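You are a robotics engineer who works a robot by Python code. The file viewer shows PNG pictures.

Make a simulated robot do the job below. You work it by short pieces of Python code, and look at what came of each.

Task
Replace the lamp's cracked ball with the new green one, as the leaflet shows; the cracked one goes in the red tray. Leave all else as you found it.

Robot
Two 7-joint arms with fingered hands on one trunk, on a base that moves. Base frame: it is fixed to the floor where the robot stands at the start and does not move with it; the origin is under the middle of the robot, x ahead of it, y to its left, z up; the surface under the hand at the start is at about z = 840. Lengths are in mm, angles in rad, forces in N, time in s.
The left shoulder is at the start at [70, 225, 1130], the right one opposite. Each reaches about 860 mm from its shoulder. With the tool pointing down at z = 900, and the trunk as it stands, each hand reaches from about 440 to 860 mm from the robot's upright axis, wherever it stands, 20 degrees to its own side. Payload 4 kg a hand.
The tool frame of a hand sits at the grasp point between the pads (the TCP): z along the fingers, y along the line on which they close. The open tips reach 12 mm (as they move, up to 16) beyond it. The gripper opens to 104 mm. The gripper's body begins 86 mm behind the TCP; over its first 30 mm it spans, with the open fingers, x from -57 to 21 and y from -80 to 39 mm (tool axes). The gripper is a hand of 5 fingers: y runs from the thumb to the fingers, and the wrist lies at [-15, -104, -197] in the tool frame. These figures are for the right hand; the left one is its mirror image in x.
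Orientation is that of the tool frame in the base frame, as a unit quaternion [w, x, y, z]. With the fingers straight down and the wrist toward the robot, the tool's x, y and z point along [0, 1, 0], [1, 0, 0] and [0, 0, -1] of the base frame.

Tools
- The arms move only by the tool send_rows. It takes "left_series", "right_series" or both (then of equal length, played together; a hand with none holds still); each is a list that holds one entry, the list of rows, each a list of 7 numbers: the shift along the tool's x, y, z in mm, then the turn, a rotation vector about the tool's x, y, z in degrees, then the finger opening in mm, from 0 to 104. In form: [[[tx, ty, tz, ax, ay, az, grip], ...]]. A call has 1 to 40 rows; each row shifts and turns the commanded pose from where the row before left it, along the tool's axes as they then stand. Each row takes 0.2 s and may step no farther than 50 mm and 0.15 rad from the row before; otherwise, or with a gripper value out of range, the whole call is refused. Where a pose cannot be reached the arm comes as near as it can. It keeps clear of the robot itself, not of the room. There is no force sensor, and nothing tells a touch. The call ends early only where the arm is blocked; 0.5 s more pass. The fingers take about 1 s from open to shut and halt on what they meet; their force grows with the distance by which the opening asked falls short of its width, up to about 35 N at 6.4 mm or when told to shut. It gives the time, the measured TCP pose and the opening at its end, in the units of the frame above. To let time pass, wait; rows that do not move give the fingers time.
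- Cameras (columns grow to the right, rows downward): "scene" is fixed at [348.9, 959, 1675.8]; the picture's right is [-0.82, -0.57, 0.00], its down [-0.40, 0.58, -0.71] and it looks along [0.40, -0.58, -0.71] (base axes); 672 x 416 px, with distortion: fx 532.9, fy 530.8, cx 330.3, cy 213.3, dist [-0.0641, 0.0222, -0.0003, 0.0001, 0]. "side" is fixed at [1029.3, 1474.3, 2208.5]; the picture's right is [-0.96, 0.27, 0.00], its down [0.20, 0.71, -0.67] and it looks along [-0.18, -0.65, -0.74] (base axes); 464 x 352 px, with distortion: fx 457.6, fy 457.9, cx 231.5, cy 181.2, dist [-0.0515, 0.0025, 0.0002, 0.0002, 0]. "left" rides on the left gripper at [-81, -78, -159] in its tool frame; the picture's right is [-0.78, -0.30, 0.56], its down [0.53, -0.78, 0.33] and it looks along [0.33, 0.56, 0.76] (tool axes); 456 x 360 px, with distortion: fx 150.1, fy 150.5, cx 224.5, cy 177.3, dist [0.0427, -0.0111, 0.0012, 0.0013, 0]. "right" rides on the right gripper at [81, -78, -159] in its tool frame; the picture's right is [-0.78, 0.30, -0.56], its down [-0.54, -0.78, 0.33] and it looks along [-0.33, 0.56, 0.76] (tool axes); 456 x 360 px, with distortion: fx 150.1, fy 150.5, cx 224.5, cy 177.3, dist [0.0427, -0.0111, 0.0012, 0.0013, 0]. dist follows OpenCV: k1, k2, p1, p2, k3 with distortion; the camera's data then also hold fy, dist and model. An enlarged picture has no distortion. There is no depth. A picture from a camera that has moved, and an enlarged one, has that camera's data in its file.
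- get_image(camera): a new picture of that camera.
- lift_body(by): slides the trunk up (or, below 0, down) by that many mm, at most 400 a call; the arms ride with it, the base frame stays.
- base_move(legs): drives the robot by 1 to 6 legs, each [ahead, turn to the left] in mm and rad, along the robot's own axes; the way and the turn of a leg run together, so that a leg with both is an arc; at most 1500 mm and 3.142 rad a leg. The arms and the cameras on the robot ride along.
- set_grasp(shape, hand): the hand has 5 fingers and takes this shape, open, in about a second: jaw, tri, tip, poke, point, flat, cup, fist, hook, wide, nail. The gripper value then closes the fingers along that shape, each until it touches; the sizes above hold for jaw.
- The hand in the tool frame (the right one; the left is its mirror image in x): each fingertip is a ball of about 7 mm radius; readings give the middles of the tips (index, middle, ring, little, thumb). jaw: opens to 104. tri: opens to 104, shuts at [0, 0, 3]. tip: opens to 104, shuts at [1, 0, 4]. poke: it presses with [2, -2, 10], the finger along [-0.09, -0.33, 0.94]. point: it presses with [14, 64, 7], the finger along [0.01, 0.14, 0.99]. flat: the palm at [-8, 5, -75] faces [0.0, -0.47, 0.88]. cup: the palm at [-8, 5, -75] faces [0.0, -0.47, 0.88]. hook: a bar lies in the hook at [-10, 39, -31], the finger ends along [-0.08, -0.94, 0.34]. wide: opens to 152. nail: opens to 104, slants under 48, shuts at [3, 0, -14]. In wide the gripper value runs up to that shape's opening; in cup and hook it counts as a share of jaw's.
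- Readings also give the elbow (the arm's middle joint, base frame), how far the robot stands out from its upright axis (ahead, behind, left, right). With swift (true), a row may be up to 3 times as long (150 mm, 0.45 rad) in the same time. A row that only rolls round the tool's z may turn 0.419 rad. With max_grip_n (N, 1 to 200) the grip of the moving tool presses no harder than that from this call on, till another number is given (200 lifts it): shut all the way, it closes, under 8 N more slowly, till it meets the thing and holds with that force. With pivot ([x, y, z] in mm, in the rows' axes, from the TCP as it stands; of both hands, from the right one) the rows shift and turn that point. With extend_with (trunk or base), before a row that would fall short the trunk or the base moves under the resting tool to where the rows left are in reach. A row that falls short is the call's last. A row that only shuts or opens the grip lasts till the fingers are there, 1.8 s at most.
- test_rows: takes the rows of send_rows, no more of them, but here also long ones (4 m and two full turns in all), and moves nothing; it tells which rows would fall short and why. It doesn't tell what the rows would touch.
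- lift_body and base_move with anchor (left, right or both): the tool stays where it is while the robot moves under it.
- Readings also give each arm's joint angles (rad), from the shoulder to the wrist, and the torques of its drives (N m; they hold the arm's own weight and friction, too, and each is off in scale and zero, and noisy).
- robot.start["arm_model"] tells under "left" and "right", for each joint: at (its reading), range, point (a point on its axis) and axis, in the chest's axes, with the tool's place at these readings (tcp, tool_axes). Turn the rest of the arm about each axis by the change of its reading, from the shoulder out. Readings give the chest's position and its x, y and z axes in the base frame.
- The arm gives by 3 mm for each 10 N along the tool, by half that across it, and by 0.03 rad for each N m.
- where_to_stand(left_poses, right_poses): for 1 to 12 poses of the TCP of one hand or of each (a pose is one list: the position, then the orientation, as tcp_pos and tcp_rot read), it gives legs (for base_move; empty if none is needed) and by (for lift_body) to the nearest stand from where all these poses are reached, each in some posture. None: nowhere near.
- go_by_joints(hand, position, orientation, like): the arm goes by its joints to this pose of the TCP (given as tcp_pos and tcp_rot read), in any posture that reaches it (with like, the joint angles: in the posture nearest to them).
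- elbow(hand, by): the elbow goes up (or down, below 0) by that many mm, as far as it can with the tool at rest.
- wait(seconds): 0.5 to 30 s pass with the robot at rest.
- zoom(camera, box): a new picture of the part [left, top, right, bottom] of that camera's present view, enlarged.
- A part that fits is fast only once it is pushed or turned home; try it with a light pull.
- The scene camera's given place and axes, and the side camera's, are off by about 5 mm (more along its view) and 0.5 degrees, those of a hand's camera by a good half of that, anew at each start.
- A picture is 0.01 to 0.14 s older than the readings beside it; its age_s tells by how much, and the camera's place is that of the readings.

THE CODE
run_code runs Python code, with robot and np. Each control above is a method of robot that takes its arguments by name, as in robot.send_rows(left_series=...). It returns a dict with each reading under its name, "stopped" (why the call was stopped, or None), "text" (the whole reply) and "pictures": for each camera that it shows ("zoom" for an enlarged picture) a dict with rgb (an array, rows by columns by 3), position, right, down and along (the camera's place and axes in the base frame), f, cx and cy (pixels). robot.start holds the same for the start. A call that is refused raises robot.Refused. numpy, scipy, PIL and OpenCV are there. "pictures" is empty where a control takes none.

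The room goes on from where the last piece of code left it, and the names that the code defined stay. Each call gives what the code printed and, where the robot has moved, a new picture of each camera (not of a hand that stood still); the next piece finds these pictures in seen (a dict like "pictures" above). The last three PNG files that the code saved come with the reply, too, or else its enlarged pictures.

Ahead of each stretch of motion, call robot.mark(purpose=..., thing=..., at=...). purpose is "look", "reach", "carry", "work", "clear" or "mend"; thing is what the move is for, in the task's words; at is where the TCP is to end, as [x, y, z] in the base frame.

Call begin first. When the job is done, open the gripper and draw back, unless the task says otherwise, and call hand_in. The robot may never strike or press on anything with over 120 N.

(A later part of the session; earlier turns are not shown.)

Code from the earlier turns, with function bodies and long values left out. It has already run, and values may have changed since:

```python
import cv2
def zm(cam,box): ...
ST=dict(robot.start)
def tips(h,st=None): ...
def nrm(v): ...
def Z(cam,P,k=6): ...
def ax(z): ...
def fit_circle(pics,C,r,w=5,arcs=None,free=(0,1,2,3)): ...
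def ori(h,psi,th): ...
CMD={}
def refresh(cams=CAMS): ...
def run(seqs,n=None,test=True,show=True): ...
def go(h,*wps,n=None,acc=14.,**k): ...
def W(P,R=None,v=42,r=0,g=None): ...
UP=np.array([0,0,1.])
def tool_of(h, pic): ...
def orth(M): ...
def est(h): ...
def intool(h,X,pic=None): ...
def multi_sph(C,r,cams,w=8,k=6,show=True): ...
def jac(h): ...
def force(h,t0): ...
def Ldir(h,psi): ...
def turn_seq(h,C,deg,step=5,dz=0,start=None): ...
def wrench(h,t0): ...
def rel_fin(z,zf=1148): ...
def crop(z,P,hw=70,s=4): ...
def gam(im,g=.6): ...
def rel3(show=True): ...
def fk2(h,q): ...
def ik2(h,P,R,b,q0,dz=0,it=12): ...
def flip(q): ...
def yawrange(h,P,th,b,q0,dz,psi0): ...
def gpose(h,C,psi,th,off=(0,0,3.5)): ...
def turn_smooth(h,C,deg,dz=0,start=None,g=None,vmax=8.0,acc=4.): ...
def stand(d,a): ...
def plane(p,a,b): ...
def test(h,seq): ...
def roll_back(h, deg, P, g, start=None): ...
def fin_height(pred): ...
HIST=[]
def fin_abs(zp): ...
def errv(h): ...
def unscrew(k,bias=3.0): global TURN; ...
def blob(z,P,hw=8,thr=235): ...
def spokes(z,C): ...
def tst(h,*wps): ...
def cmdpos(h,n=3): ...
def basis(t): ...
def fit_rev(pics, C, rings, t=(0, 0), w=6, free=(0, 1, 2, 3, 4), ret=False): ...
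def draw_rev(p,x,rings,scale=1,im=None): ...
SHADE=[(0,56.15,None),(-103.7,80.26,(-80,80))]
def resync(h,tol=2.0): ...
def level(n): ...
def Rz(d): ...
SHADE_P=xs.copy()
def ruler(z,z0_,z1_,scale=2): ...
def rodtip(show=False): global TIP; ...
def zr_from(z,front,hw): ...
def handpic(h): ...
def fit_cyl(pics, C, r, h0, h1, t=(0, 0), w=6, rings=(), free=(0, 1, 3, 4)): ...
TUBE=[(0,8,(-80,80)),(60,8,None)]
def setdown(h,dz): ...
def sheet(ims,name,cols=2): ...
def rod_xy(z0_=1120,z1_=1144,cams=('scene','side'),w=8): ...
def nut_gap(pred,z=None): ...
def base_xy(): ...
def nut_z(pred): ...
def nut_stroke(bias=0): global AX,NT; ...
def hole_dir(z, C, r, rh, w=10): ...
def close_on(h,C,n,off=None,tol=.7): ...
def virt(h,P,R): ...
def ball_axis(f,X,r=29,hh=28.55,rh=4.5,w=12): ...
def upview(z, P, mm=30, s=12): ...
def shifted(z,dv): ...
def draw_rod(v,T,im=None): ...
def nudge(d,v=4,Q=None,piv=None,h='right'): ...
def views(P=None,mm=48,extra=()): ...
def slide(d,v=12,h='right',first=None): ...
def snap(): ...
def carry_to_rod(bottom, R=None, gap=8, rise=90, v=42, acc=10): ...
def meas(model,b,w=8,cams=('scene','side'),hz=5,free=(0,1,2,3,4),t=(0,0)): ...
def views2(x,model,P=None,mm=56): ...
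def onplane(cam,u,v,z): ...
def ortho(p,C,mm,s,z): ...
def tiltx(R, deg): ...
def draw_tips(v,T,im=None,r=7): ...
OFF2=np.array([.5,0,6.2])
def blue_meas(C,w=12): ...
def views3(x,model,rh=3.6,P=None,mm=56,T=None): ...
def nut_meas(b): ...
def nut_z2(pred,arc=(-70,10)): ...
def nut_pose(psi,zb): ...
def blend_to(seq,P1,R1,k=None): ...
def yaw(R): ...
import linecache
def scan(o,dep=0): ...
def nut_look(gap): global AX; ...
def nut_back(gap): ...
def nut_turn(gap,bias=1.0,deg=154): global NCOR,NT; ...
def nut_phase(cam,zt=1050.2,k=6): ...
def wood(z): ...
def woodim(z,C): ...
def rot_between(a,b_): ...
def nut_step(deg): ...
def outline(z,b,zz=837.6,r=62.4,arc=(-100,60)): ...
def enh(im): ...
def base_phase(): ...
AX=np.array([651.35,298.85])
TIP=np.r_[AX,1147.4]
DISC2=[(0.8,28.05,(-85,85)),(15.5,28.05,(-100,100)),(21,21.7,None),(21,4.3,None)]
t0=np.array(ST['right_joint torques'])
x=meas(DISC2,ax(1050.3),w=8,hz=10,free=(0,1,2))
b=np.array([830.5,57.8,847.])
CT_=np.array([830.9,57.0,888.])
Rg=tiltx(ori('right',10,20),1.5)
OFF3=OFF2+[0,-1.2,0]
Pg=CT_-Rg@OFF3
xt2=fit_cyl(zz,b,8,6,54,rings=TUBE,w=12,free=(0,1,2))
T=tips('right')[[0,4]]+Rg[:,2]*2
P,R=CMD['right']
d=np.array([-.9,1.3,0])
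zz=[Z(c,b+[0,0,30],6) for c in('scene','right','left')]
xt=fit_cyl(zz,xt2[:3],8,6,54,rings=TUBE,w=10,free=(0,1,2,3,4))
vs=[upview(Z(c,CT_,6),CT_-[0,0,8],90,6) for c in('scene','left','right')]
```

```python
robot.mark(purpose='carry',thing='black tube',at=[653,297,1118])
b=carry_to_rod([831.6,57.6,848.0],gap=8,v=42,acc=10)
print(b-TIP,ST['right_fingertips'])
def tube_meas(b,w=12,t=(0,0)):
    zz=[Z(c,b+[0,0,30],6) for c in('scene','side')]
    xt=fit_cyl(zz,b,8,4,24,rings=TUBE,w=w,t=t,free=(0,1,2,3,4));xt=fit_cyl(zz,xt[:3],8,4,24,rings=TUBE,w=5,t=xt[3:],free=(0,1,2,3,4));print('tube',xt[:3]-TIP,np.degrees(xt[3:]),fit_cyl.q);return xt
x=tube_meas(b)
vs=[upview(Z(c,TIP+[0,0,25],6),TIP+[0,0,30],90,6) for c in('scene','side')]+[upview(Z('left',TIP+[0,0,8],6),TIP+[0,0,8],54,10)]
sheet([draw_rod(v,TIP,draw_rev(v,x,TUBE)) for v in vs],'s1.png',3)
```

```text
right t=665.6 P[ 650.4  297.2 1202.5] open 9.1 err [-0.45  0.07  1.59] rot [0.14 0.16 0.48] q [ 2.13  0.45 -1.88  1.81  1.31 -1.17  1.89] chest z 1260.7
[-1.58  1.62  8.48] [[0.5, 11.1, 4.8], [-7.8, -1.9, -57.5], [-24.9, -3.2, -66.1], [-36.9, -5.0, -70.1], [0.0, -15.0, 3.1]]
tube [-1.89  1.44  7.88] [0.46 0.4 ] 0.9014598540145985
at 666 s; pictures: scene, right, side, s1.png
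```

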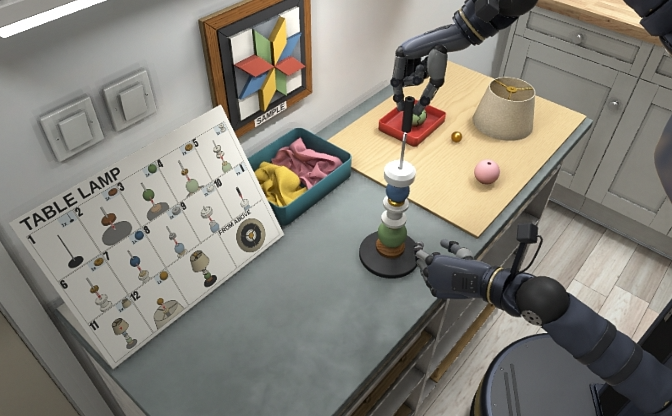

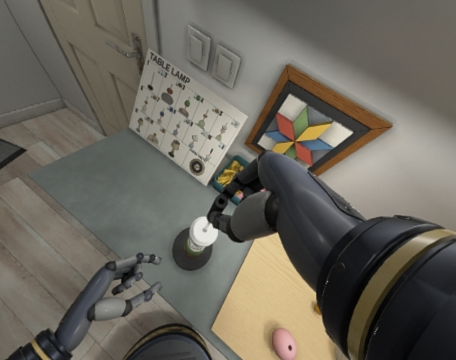

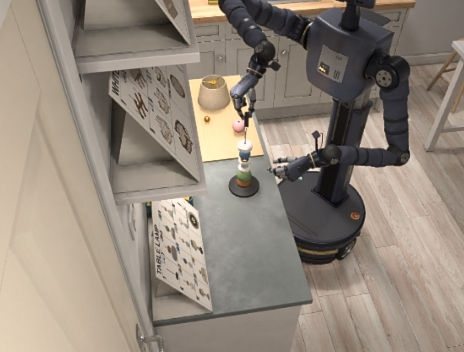

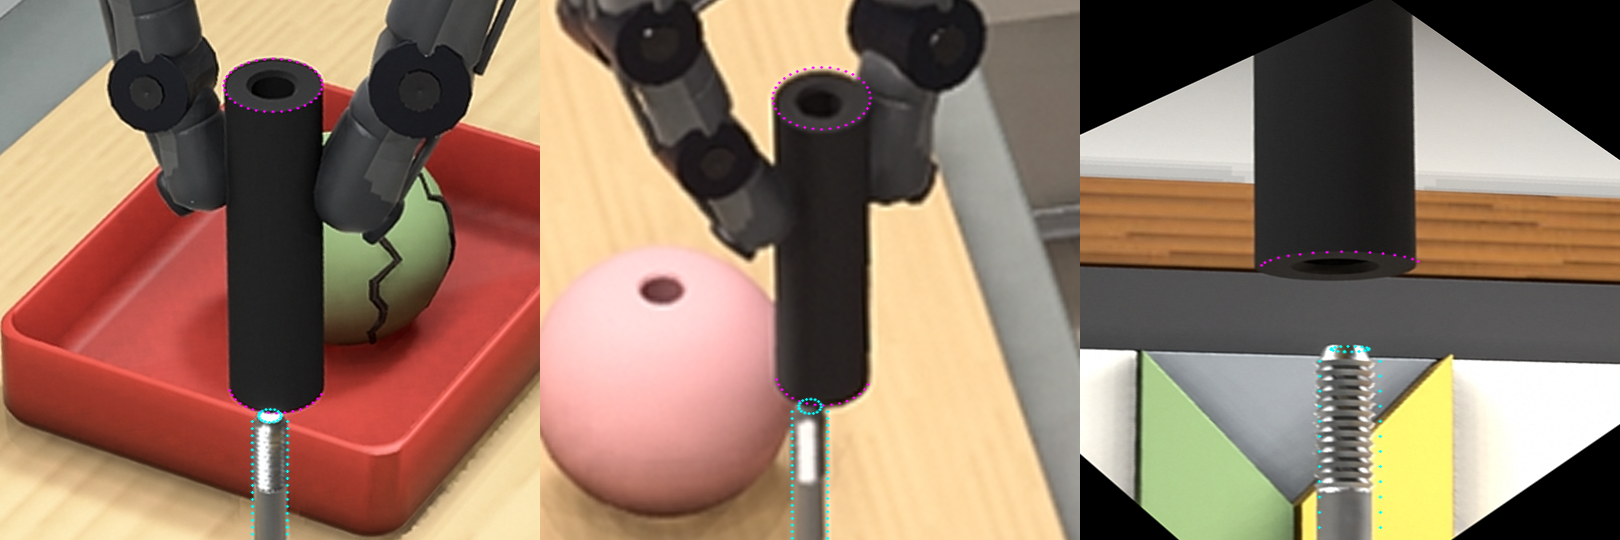

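```python
nudge([1.5,-1.4,-5])
refresh();x=tube_meas(TIP+[0,0,3])
vs=[upview(Z(c,TIP+[0,0,25],6),TIP+[0,0,8],54,10) for c in('scene','side')]+[upview(Z('left',TIP+[0,0,8],6),TIP+[0,0,8],54,10)]
sheet([draw_rod(v,TIP,draw_rev(v,x,TUBE)) for v in vs],'s1.png',3)
```

```text
err [-0.86 -0.44  1.46]
tube [-1.34 -1.22  2.97] [0.54 0.19] 0.8832116788321168
at 666 s; pictures: scene, right, side, s1.png
```

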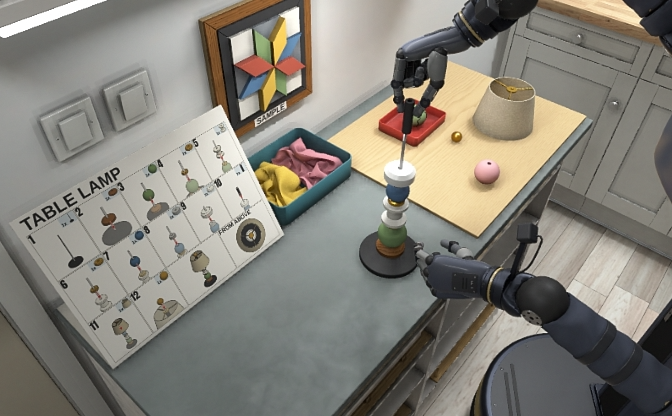

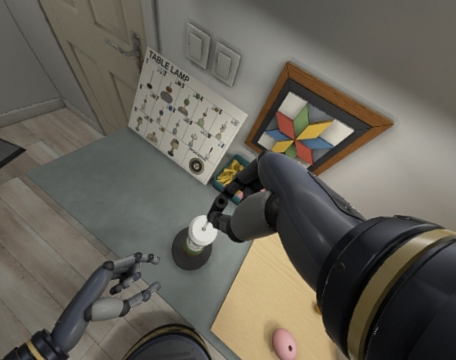

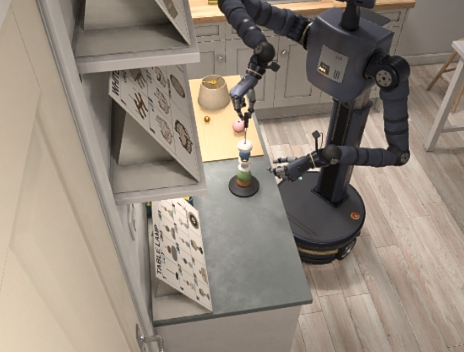

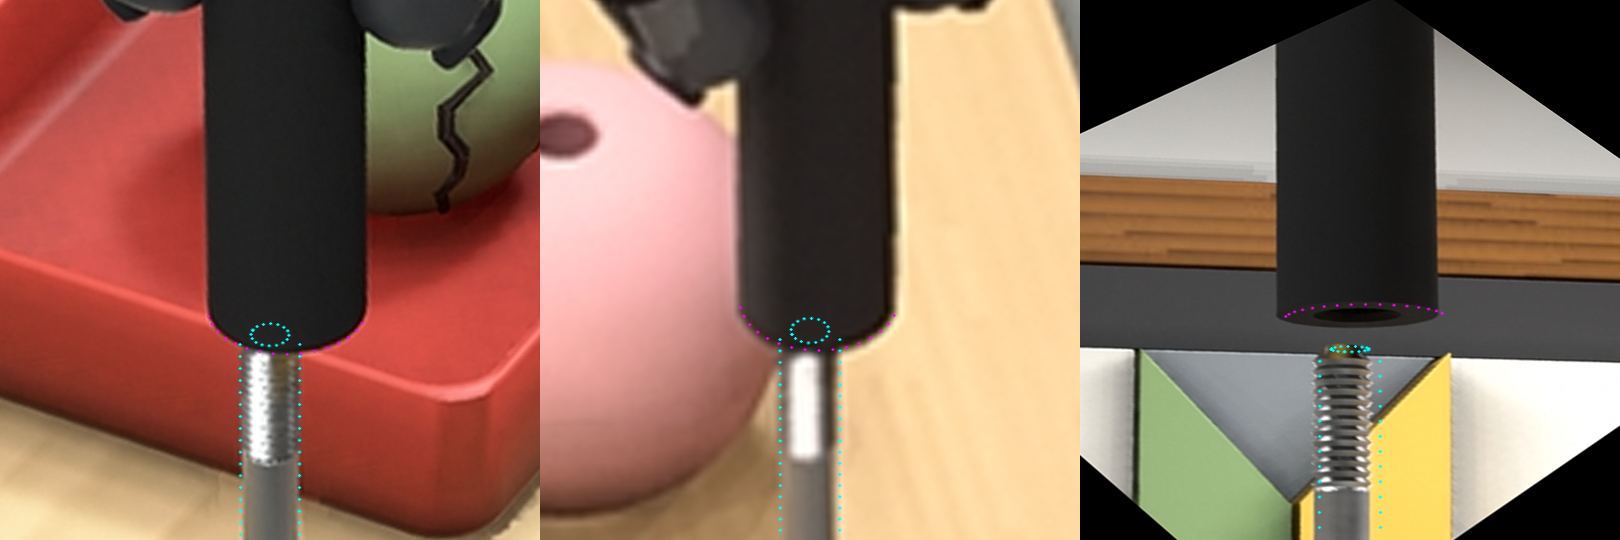

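```python
P,R=CMD['right'];t0=np.array(ST['right_joint torques']);d=np.array([1.1,.8,0])
go('right',W(P+d+[0,0,-1.5],R,v=2,r=.7),W(P+d+[0,0,-22],R,v=4),acc=4,show=False)
print(errv('right'),force('right',t0)[0])
refresh();x=tube_meas(TIP+[0,0,-19]);print(rod_xy(1080,1110,w=10)[0]-AX,base_xy())
vs=[upview(Z(c,TIP+[0,0,5],6),TIP+[0,0,5],90,6) for c in('scene','side','left')]
sheet([draw_rod(v,TIP,draw_rev(v,x,TUBE)) for v in vs],'s1.png',3)
```

```text
[-0.9   0.59  1.33] [ 0.5   1.31 -0.93]
tube [  0.05   0.06 -18.72] [0.52 0.38] 0.8905109489051095
[0.1  0.22] [651.39 299.  ]
at 668 s; pictures: scene, right, side, s1.png
```

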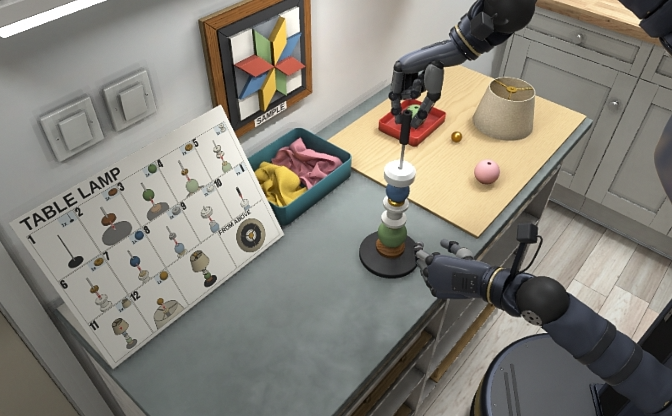

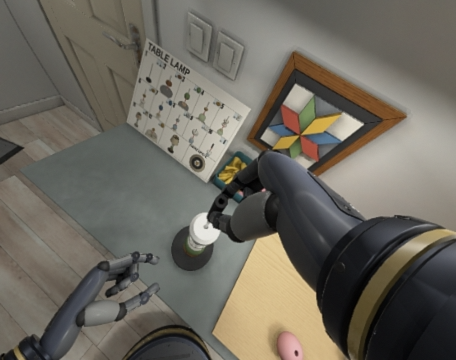

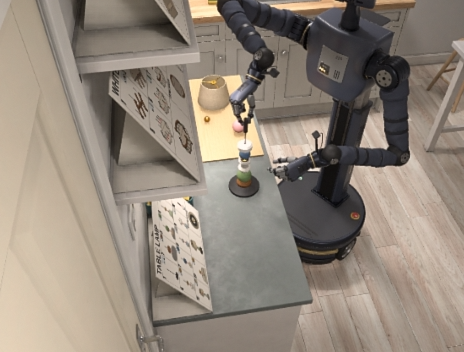

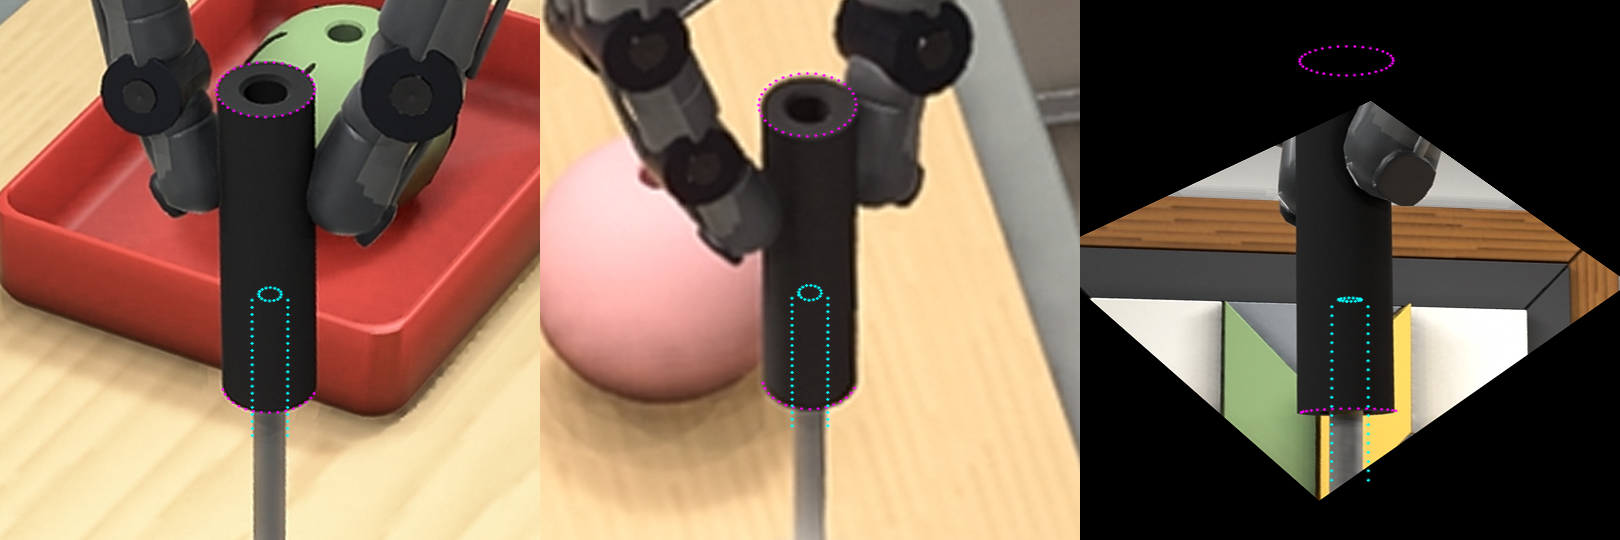

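```python
P,R=CMD['right'];t0=np.array(ST['right_joint torques']);d=np.array([-.2,-.2,0])
go('right',W(P+d+[0,0,-50],R,v=11,r=3),W(P+d+[0,0,-56.5],R,v=3),acc=5,show=False)
print(errv('right'),force('right',t0)[0])
refresh();x=tube_meas(ax(1072));print(x[2],base_xy())
z1=zm('scene',[90,215,290,345]);z2=zm('scene',[195,195,290,275])
C=SHADE_P[:3];zs=[Z(c,C-[0,0,30],5) for c in('scene','side')]
xs=fit_rev(zs,C,SHADE,w=8,free=(0,1,2));print(xs,fit_rev.q,[spokes(z,xs[:3]-[0,0,1.5]) for z in zs])
sheet([z1['rgb'],z2['rgb'],draw_rev(zs[0],xs,SHADE),draw_rev(zs[1],xs,SHADE)],'s1.png',2)
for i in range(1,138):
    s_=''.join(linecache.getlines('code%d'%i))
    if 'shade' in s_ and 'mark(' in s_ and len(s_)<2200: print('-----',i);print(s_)
```

```text
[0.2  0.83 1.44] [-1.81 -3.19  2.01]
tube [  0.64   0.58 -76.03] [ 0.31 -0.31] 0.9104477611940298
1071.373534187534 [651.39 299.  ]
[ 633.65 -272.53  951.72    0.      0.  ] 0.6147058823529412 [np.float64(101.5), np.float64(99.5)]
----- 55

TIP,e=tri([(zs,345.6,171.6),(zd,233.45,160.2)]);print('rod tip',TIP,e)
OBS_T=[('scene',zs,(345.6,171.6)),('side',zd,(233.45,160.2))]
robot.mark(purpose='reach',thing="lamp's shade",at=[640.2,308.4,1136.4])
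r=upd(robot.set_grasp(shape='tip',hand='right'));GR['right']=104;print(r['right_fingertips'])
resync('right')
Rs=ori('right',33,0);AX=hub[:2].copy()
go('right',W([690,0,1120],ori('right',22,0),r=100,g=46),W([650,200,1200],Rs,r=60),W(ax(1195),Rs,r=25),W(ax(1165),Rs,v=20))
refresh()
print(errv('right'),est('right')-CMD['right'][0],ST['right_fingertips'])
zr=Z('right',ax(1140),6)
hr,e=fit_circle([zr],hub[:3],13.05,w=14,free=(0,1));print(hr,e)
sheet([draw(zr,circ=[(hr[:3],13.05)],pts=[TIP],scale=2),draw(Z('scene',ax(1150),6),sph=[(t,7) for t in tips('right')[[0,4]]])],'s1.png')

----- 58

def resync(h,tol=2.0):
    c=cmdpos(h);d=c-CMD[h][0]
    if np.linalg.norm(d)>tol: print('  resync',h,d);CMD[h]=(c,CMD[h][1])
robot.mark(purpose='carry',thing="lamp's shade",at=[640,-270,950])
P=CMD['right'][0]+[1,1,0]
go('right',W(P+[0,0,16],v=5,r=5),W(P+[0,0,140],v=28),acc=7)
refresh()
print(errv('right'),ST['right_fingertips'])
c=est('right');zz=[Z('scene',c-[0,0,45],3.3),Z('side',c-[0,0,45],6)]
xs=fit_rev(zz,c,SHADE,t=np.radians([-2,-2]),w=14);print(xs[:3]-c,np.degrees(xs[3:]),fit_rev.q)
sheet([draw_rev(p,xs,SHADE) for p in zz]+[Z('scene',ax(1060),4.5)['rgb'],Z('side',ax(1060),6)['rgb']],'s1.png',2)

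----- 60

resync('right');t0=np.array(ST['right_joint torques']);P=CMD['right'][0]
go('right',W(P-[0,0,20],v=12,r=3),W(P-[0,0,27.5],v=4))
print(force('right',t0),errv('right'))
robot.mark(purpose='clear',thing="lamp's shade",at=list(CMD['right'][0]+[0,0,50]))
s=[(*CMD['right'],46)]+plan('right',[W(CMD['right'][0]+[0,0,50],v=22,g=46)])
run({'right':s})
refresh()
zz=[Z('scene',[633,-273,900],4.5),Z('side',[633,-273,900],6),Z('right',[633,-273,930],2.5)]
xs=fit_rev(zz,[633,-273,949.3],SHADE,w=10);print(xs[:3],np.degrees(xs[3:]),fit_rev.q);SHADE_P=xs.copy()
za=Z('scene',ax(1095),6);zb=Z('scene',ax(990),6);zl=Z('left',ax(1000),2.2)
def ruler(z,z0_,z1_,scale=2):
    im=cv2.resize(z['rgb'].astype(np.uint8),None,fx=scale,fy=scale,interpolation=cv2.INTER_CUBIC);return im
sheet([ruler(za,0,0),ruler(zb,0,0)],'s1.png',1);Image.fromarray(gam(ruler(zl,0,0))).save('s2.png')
at 670 s; pictures: scene, right, side, s1.png
```

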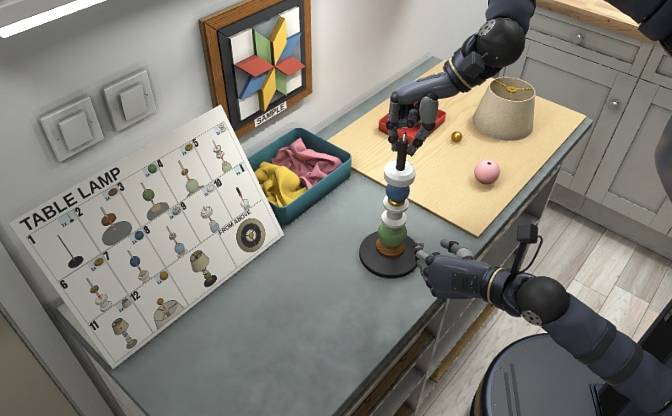

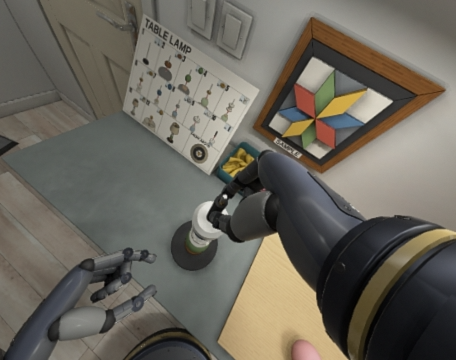

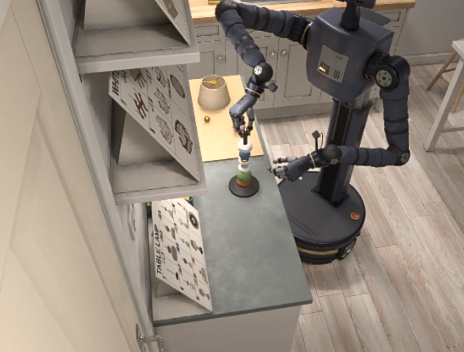

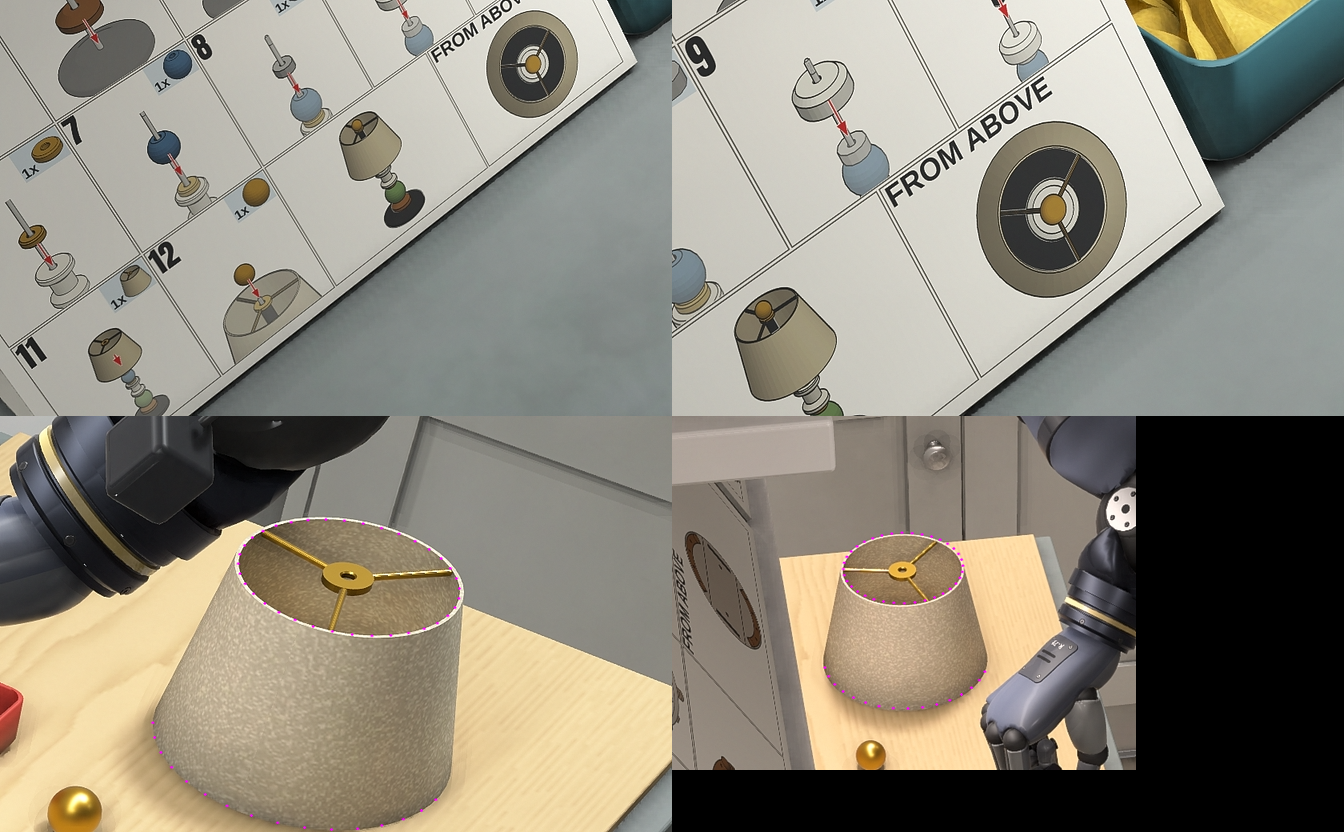

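```python
print(len(HIST));sheet([cv2.resize(h,(300,300)) for h in HIST],'s1.png',5)
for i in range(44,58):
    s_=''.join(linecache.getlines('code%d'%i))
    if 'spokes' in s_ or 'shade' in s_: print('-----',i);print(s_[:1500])
```

```text
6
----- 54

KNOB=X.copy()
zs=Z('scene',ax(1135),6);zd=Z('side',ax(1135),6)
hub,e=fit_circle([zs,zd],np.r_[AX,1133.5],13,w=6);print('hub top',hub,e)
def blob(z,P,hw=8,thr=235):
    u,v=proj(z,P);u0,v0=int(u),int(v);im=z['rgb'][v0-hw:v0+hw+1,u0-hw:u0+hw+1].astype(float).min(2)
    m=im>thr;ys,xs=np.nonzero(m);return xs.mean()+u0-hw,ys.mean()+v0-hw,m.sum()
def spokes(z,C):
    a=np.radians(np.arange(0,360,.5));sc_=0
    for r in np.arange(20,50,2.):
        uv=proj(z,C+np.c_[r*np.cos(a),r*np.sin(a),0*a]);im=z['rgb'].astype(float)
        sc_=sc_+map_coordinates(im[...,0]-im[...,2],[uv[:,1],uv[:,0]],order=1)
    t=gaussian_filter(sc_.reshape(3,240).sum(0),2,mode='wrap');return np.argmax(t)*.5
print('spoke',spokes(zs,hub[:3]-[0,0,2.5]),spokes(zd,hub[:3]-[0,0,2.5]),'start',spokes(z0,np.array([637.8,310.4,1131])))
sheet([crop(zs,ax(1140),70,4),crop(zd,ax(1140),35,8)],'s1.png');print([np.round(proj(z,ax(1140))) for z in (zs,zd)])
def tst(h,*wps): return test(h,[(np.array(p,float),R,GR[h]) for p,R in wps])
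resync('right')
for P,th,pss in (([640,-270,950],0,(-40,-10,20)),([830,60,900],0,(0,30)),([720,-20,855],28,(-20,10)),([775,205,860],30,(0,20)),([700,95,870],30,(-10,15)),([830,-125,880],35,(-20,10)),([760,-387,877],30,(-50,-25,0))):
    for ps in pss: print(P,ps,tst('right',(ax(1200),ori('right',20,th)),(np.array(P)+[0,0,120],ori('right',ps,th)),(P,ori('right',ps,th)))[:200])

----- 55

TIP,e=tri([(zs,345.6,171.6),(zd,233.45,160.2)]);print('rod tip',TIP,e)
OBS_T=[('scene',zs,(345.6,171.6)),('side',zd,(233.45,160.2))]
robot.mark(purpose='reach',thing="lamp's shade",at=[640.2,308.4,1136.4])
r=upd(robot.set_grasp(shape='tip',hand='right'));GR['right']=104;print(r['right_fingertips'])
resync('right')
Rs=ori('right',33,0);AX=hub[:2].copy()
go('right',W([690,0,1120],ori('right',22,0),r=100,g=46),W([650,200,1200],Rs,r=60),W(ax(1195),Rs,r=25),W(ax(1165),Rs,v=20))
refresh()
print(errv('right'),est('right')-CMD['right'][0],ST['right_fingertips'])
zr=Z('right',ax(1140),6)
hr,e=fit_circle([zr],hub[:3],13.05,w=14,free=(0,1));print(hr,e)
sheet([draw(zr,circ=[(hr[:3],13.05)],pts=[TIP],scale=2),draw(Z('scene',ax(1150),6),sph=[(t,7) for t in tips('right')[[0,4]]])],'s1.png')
at 670 s; pictures: s1.png
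```

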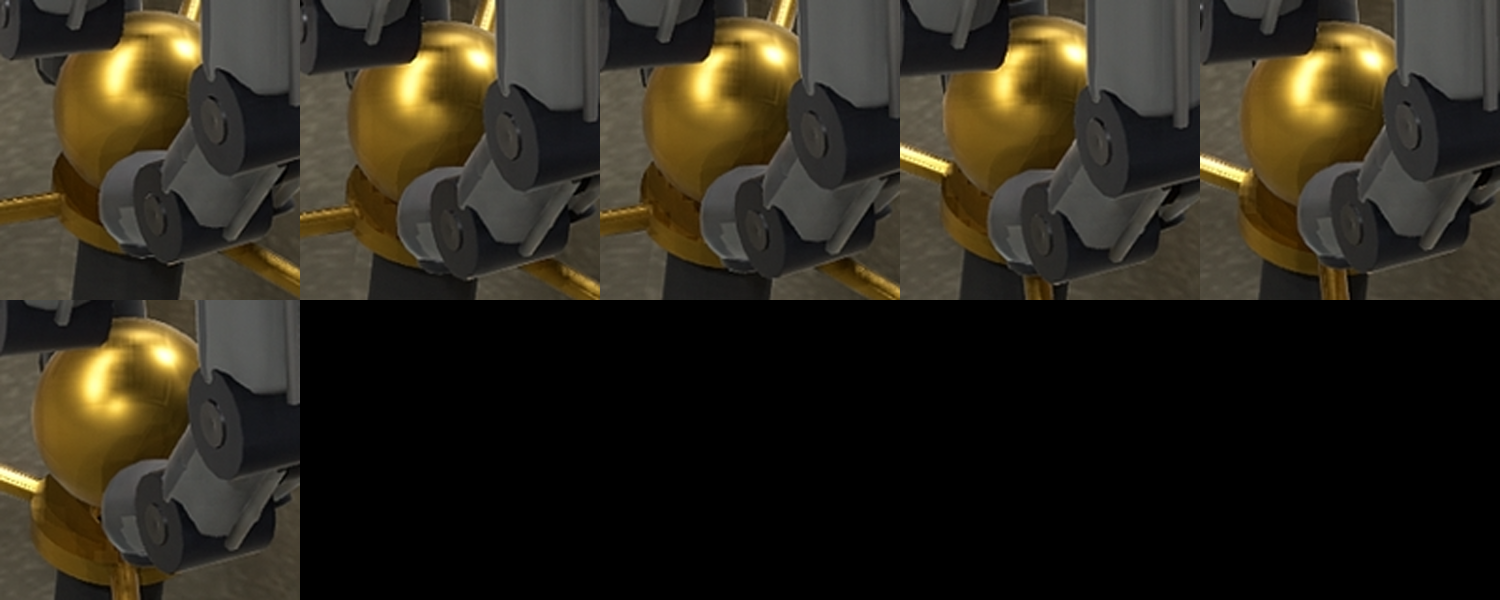

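```python
resync('right')
P,R=CMD['right']
zs=[Z(c,C,6) for c in('scene','side')]
hub,e=fit_circle(zs,xs[:3],13.05,w=6,free=(0,1,2));print('hub',hub)
robot.mark(purpose='clear',thing='black tube',at=list(P+Ldir('right',10)*40+UP*15))
run({'right':[(P,R,42)]},test=False,show=False)
CH=np.array([633.6,-272.0,951.7-2.6]);Rg=tiltx(ori('right',10.5,0),2.0);OFFH=np.array([.3,-1.0,6.0]);Pg=CH-Rg@OFFH
robot.mark(purpose='reach',thing="lamp's shade",at=list(Pg))
go('right',W(P+Ldir('right',10)*50+UP*12,R,v=20,r=24,g=42),W(Pg+[0,25,95],Rg,v=42,r=55,g=44),W(Pg+UP*30,Rg,v=16,r=8),W(Pg+UP*12,Rg,v=7),acc=12,n=8)
refresh()
T=tips('right')[[0,4]]+Rg[:,2]*2;print(T,'pinch',est('right')+Rg@OFFH,ST['right_fingertips'])
zs=[Z(c,CH,6) for c in('scene','side','right')]
hr,e=fit_circle(zs[2:],np.r_[CH[:2],951.7],13.05,w=14,free=(0,1));print('hub right',hr)
hs,e=fit_circle(zs[:2],np.r_[CH[:2],951.7],13.05,w=5,free=(0,1,2));print('hub fixed',hs)
HUB=[(0,13.05,None),(-4,13.05,(-80,80))]
vs=[upview(z,CH+[0,0,5],84,6.6) for z in zs]
sheet([draw_tips(v,T,draw_rev(v,np.r_[hs[:3],0,0],HUB)) for v in vs],'s1.png',3)
```

```text
hub [ 633.61 -272.55  951.78   13.05]
right t=676.9 P[ 638.3 -272.9  968.3] open 43.5 err [ 3.87 -0.75  1.17] rot [0.11 0.22 0.63] q [ 1.98  2.35 -2.08  2.26  1.   -0.95  0.36] chest z 1259.7
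[[ 666.98 -267.46  962.92]
 [ 608.99 -278.45  962.66]] pinch [ 637.37 -273.18  962.27] [[-0.2, 29.0, 4.3], [-8.9, -3.5, -47.1], [-24.8, -6.4, -54.4], [-36.3, -8.2, -61.9], [0.2, -30.0, 2.7]]
hub right [ 634.79 -270.16  951.7    13.05]
hub fixed [ 633.83 -273.48  951.31   13.05]
at 677 s; pictures: scene, right, side, s1.png
```

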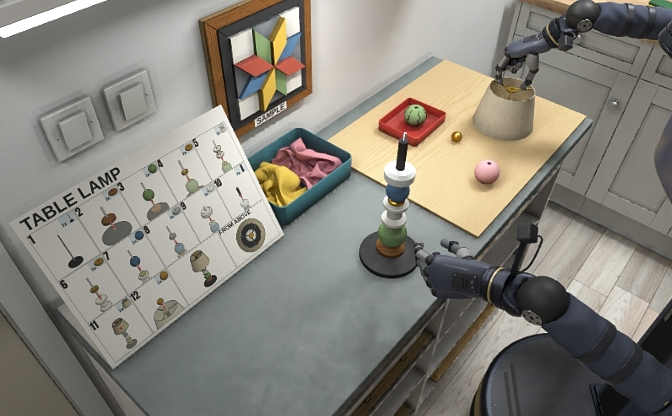

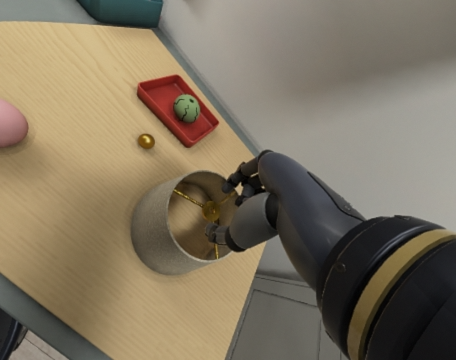

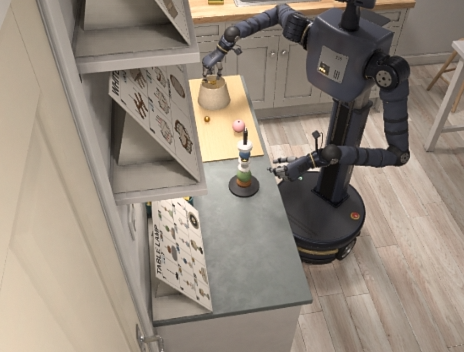

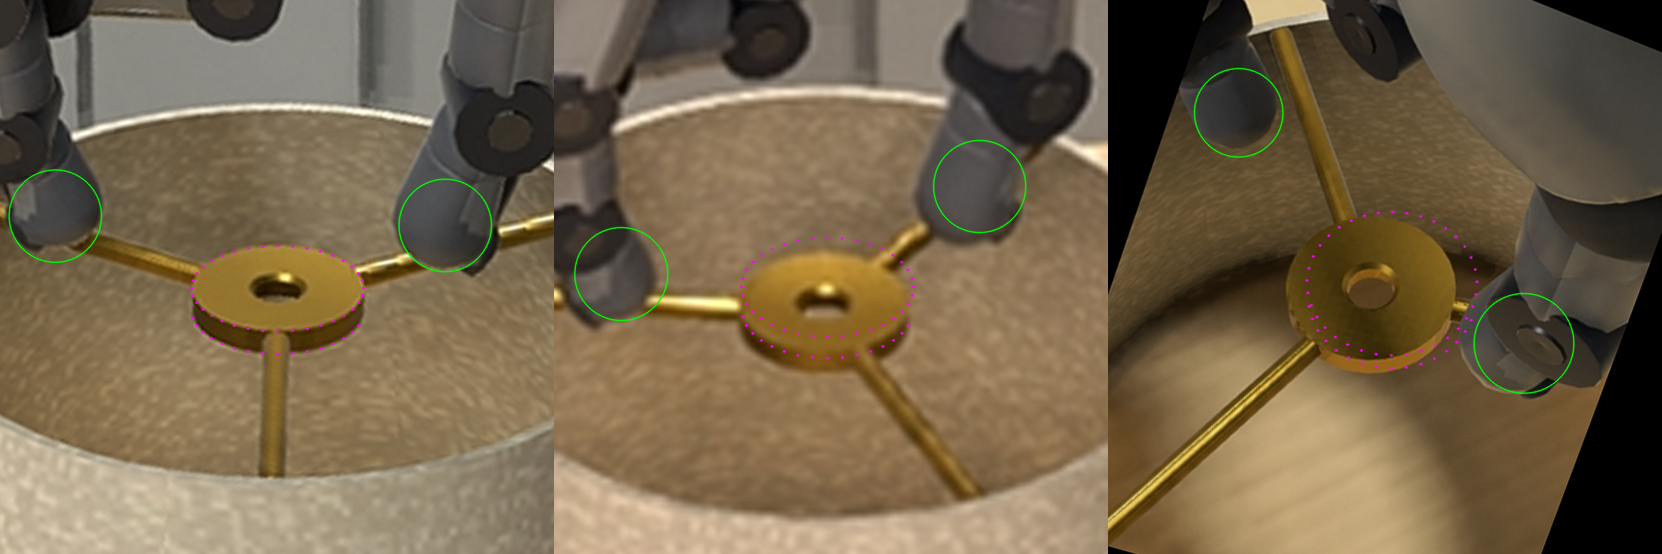

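```python
def tri2(obs):
    A=np.zeros((3,3));b_=np.zeros(3)
    for v,u,w_ in obs:
        d=nrm(v['along']+v['right']*(u-v['cx'])/v['f']+v['down']*(w_-v['cy'])/v['f']);M=np.eye(3)-np.outer(d,d);A+=M;b_+=M@v['position']
    return np.linalg.solve(A,b_)
N_=vs[0]['rgb'].shape[1]
pk=dict(index=[(58,208),(612,276),(1234,105)],thumb=[(437,223),(959,199),(1507,345)],hub=[(278,287),(825,299),(1371,287)])
for use in ((0,2),(1,2),(0,1,2)):
    X={k:tri2([(vs[i],p[i][0]-i*N_,p[i][1]) for i in use]) for k,p in pk.items()}
    print(use,'hub',X['hub'],'index-hub',X['index']-X['hub'],'thumb-hub',X['thumb']-X['hub'],'mid',(X['index']+X['thumb'])/2-X['hub'])
resync('right');print(errv('right'))
```

```text
(0, 2) hub [ 632.94 -269.19  954.08] index-hub [33.63  2.4  10.89] thumb-hub [-23.46  -6.47  10.31] mid [ 5.08 -2.03 10.6 ]
(1, 2) hub [ 634.79 -270.31  951.23] index-hub [33.68  2.76 11.61] thumb-hub [-23.15  -7.52   9.27] mid [ 5.26 -2.38 10.44]
(0, 1, 2) hub [ 634.09 -270.28  952.2 ] index-hub [33.6   2.66 11.25] thumb-hub [-23.07  -7.3    9.71] mid [ 5.27 -2.32 10.48]
  resync right [ 3.31 -0.66  1.01]
[ 0.33 -0.34  0.54]
at 677 s; pictures: scene, side
```

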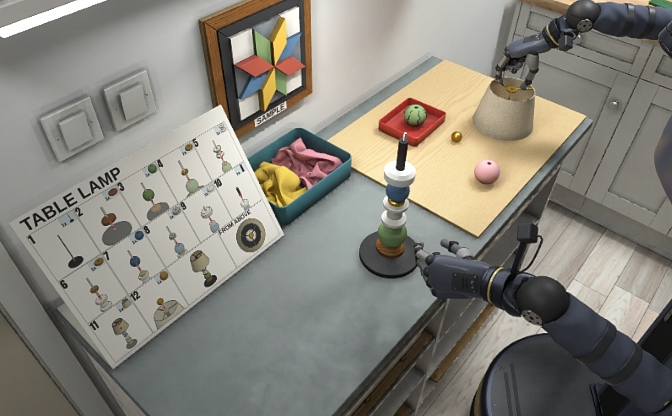

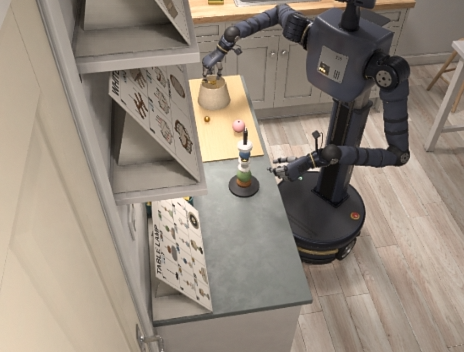

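```python
P,R=CMD['right'];R1=tiltx(R,-1.0);d=np.array([-4.4,2.7,-12.6])
go('right',W(P+[d[0],d[1],-5],R1,v=5,r=2,g=38),W(P+d,R1,v=3),acc=5)
refresh()
Rg=R1;T=tips('right')[[0,4]]+Rg[:,2]*2;print(T,'pinch',est('right')+Rg@OFFH,ST['right_fingertips'])
HC=np.array([634.1,-270.3,952.2])
zs=[Z(c,HC,6) for c in('scene','side','right')]
vs=[upview(z,HC,70,8) for z in zs]
sheet([v['rgb'] for v in vs],'s1.png',3)
```

```text
right t=678.0 P[ 633.1 -271.   955.3] open 39.8 err [-0.24 -0.89 -0.24] rot [0.14 0.12 0.46] q [ 1.92  2.32 -2.11  2.25  0.97 -0.89  0.41] chest z 1259.2
[[ 659.24 -266.13  949.92]
 [ 606.69 -276.21  950.07]] pinch [ 632.4  -270.72  949.34] [[-0.2, 26.5, 3.8], [-8.9, -3.5, -47.1], [-24.8, -6.4, -54.4], [-36.3, -8.2, -61.9], [-0.1, -27.0, 2.8]]
at 678 s; pictures: scene, right, side, s1.png
```

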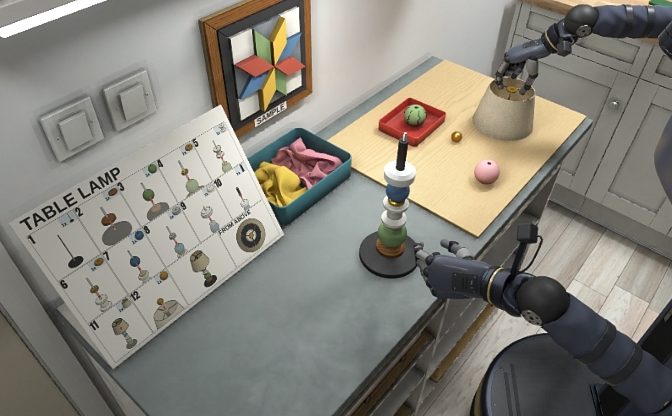

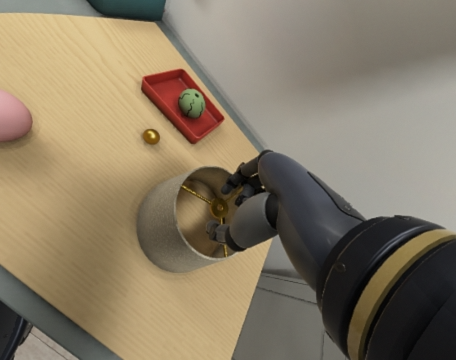

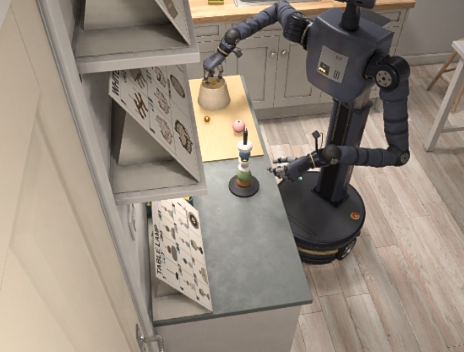

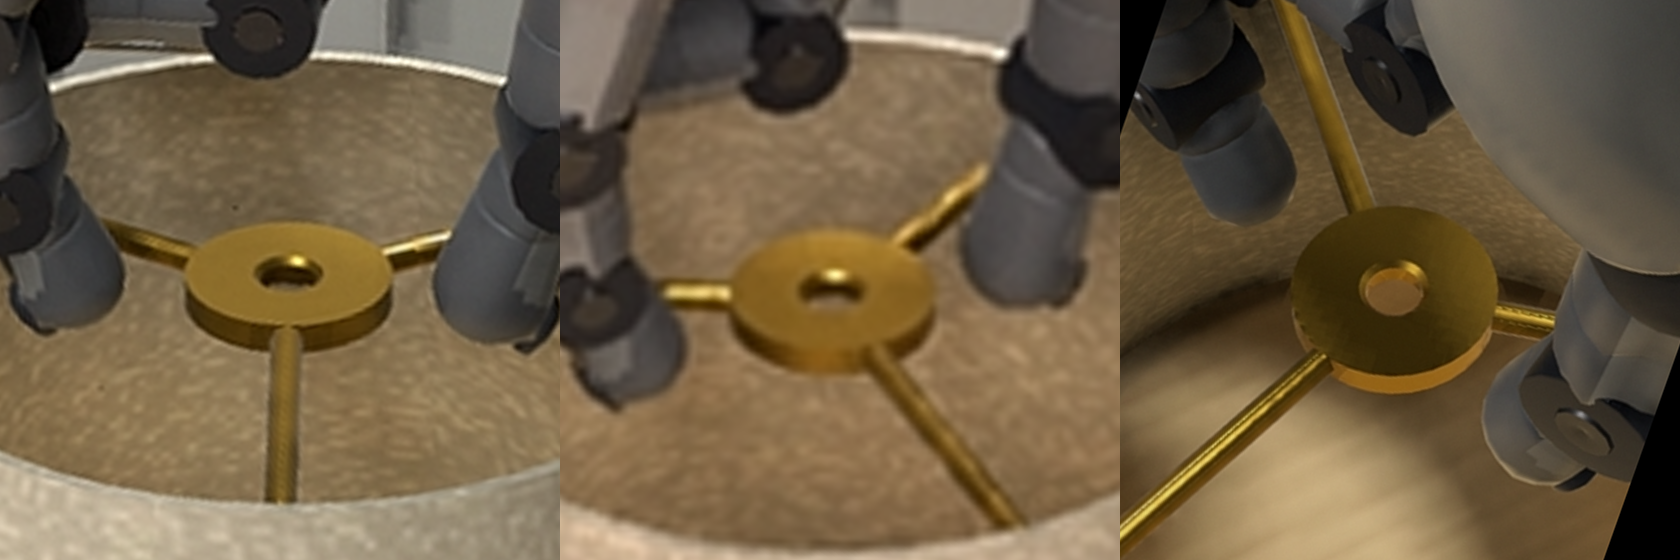

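```python
N_=560
pk=dict(index=[(73,277),(634,350),(1248,175)],thumb=[(486,290),(1013,255),(1537,431)],hub=[(288,274),(832,288),(1395,290)])
for use in ((0,2),(1,2),(0,1,2)):
    X={k:tri2([(vs[i],p[i][0]-i*N_,p[i][1]) for i in use]) for k,p in pk.items()}
    print(use,'hub',X['hub'],'index-hub',X['index']-X['hub'],'thumb-hub',X['thumb']-X['hub'],'mid',(X['index']+X['thumb'])/2-X['hub'])
```

```text
(0, 2) hub [ 632.3  -268.23  954.18] index-hub [26.53  4.83 -1.15] thumb-hub [-25.11  -2.32  -0.46] mid [ 0.71  1.26 -0.8 ]
(1, 2) hub [ 634.63 -270.06  950.6 ] index-hub [26.84  5.27 -1.26] thumb-hub [-24.81  -3.44  -1.72] mid [ 1.02  0.91 -1.49]
(0, 1, 2) hub [ 633.94 -269.92  951.9 ] index-hub [26.63  5.14 -1.2 ] thumb-hub [-24.71  -3.19  -1.21] mid [ 0.96  0.98 -1.21]
at 678 s; pictures: none, as the robot has not moved
```

```python
P,R=CMD['right'];d=np.array([0,-.4,-1.1])
run({'right':[(P+d,R,38),(P+d,R,38),(P+d,R,0)]},n=9,test=False);print(ST['right_fingertips'])
robot.mark(purpose='carry',thing="lamp's shade",at=[651.4,298.9,1140])
P=CMD['right'][0]
go('right',W(P+[0,0,16],v=4),acc=3)
refresh();print(ST['right_fingertips'])
c=HC+[0,0,15];zz=[Z('scene',c-[0,0,45],4.5),Z('side',c-[0,0,45],6)]
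xs=fit_rev(zz,c+[0,-2,0],SHADE,w=14);xs=fit_rev(zz,xs[:3],SHADE,w=6,t=xs[3:]);print(xs[:3],np.degrees(xs[3:]),fit_rev.q)
vs=[upview(Z(cm,c,6),c,70,7) for cm in('scene','side','right')]
sheet([v['rgb'] for v in vs]+[draw_rev(p,xs,SHADE) for p in zz],'s1.png',3)
```

```text
right t=680.2 P[ 632.8 -270.4  954.7] open 24.3 err [-0.54  0.11  0.26] rot [0.14 0.12 0.46] q [ 1.92  2.32 -2.11  2.26  0.96 -0.89  0.41] chest z 1259.3
[[1.2, 18.0, 4.1], [-8.7, -3.7, -51.9], [-24.7, -7.1, -60.5], [-35.8, -6.8, -65.8], [0.9, -16.7, 1.7]]
right t=681.5 P[ 634.  -271.6  971.5] open 23.3 err [ 0.66 -1.09  1.06] rot [0.14 0.12 0.46] q [ 1.9   2.32 -2.05  2.27  1.01 -0.92  0.41] chest z 1259.3
[[-0.9, 17.8, 4.2], [-8.5, -2.4, -59.4], [-25.8, -4.8, -65.6], [-37.4, -6.1, -69.9], [-0.4, -16.7, 2.4]]
[ 635.24 -270.95  969.24] [ 1.54 -0.96] 0.6055045871559633
at 682 s; pictures: scene, right, side, s1.png
```

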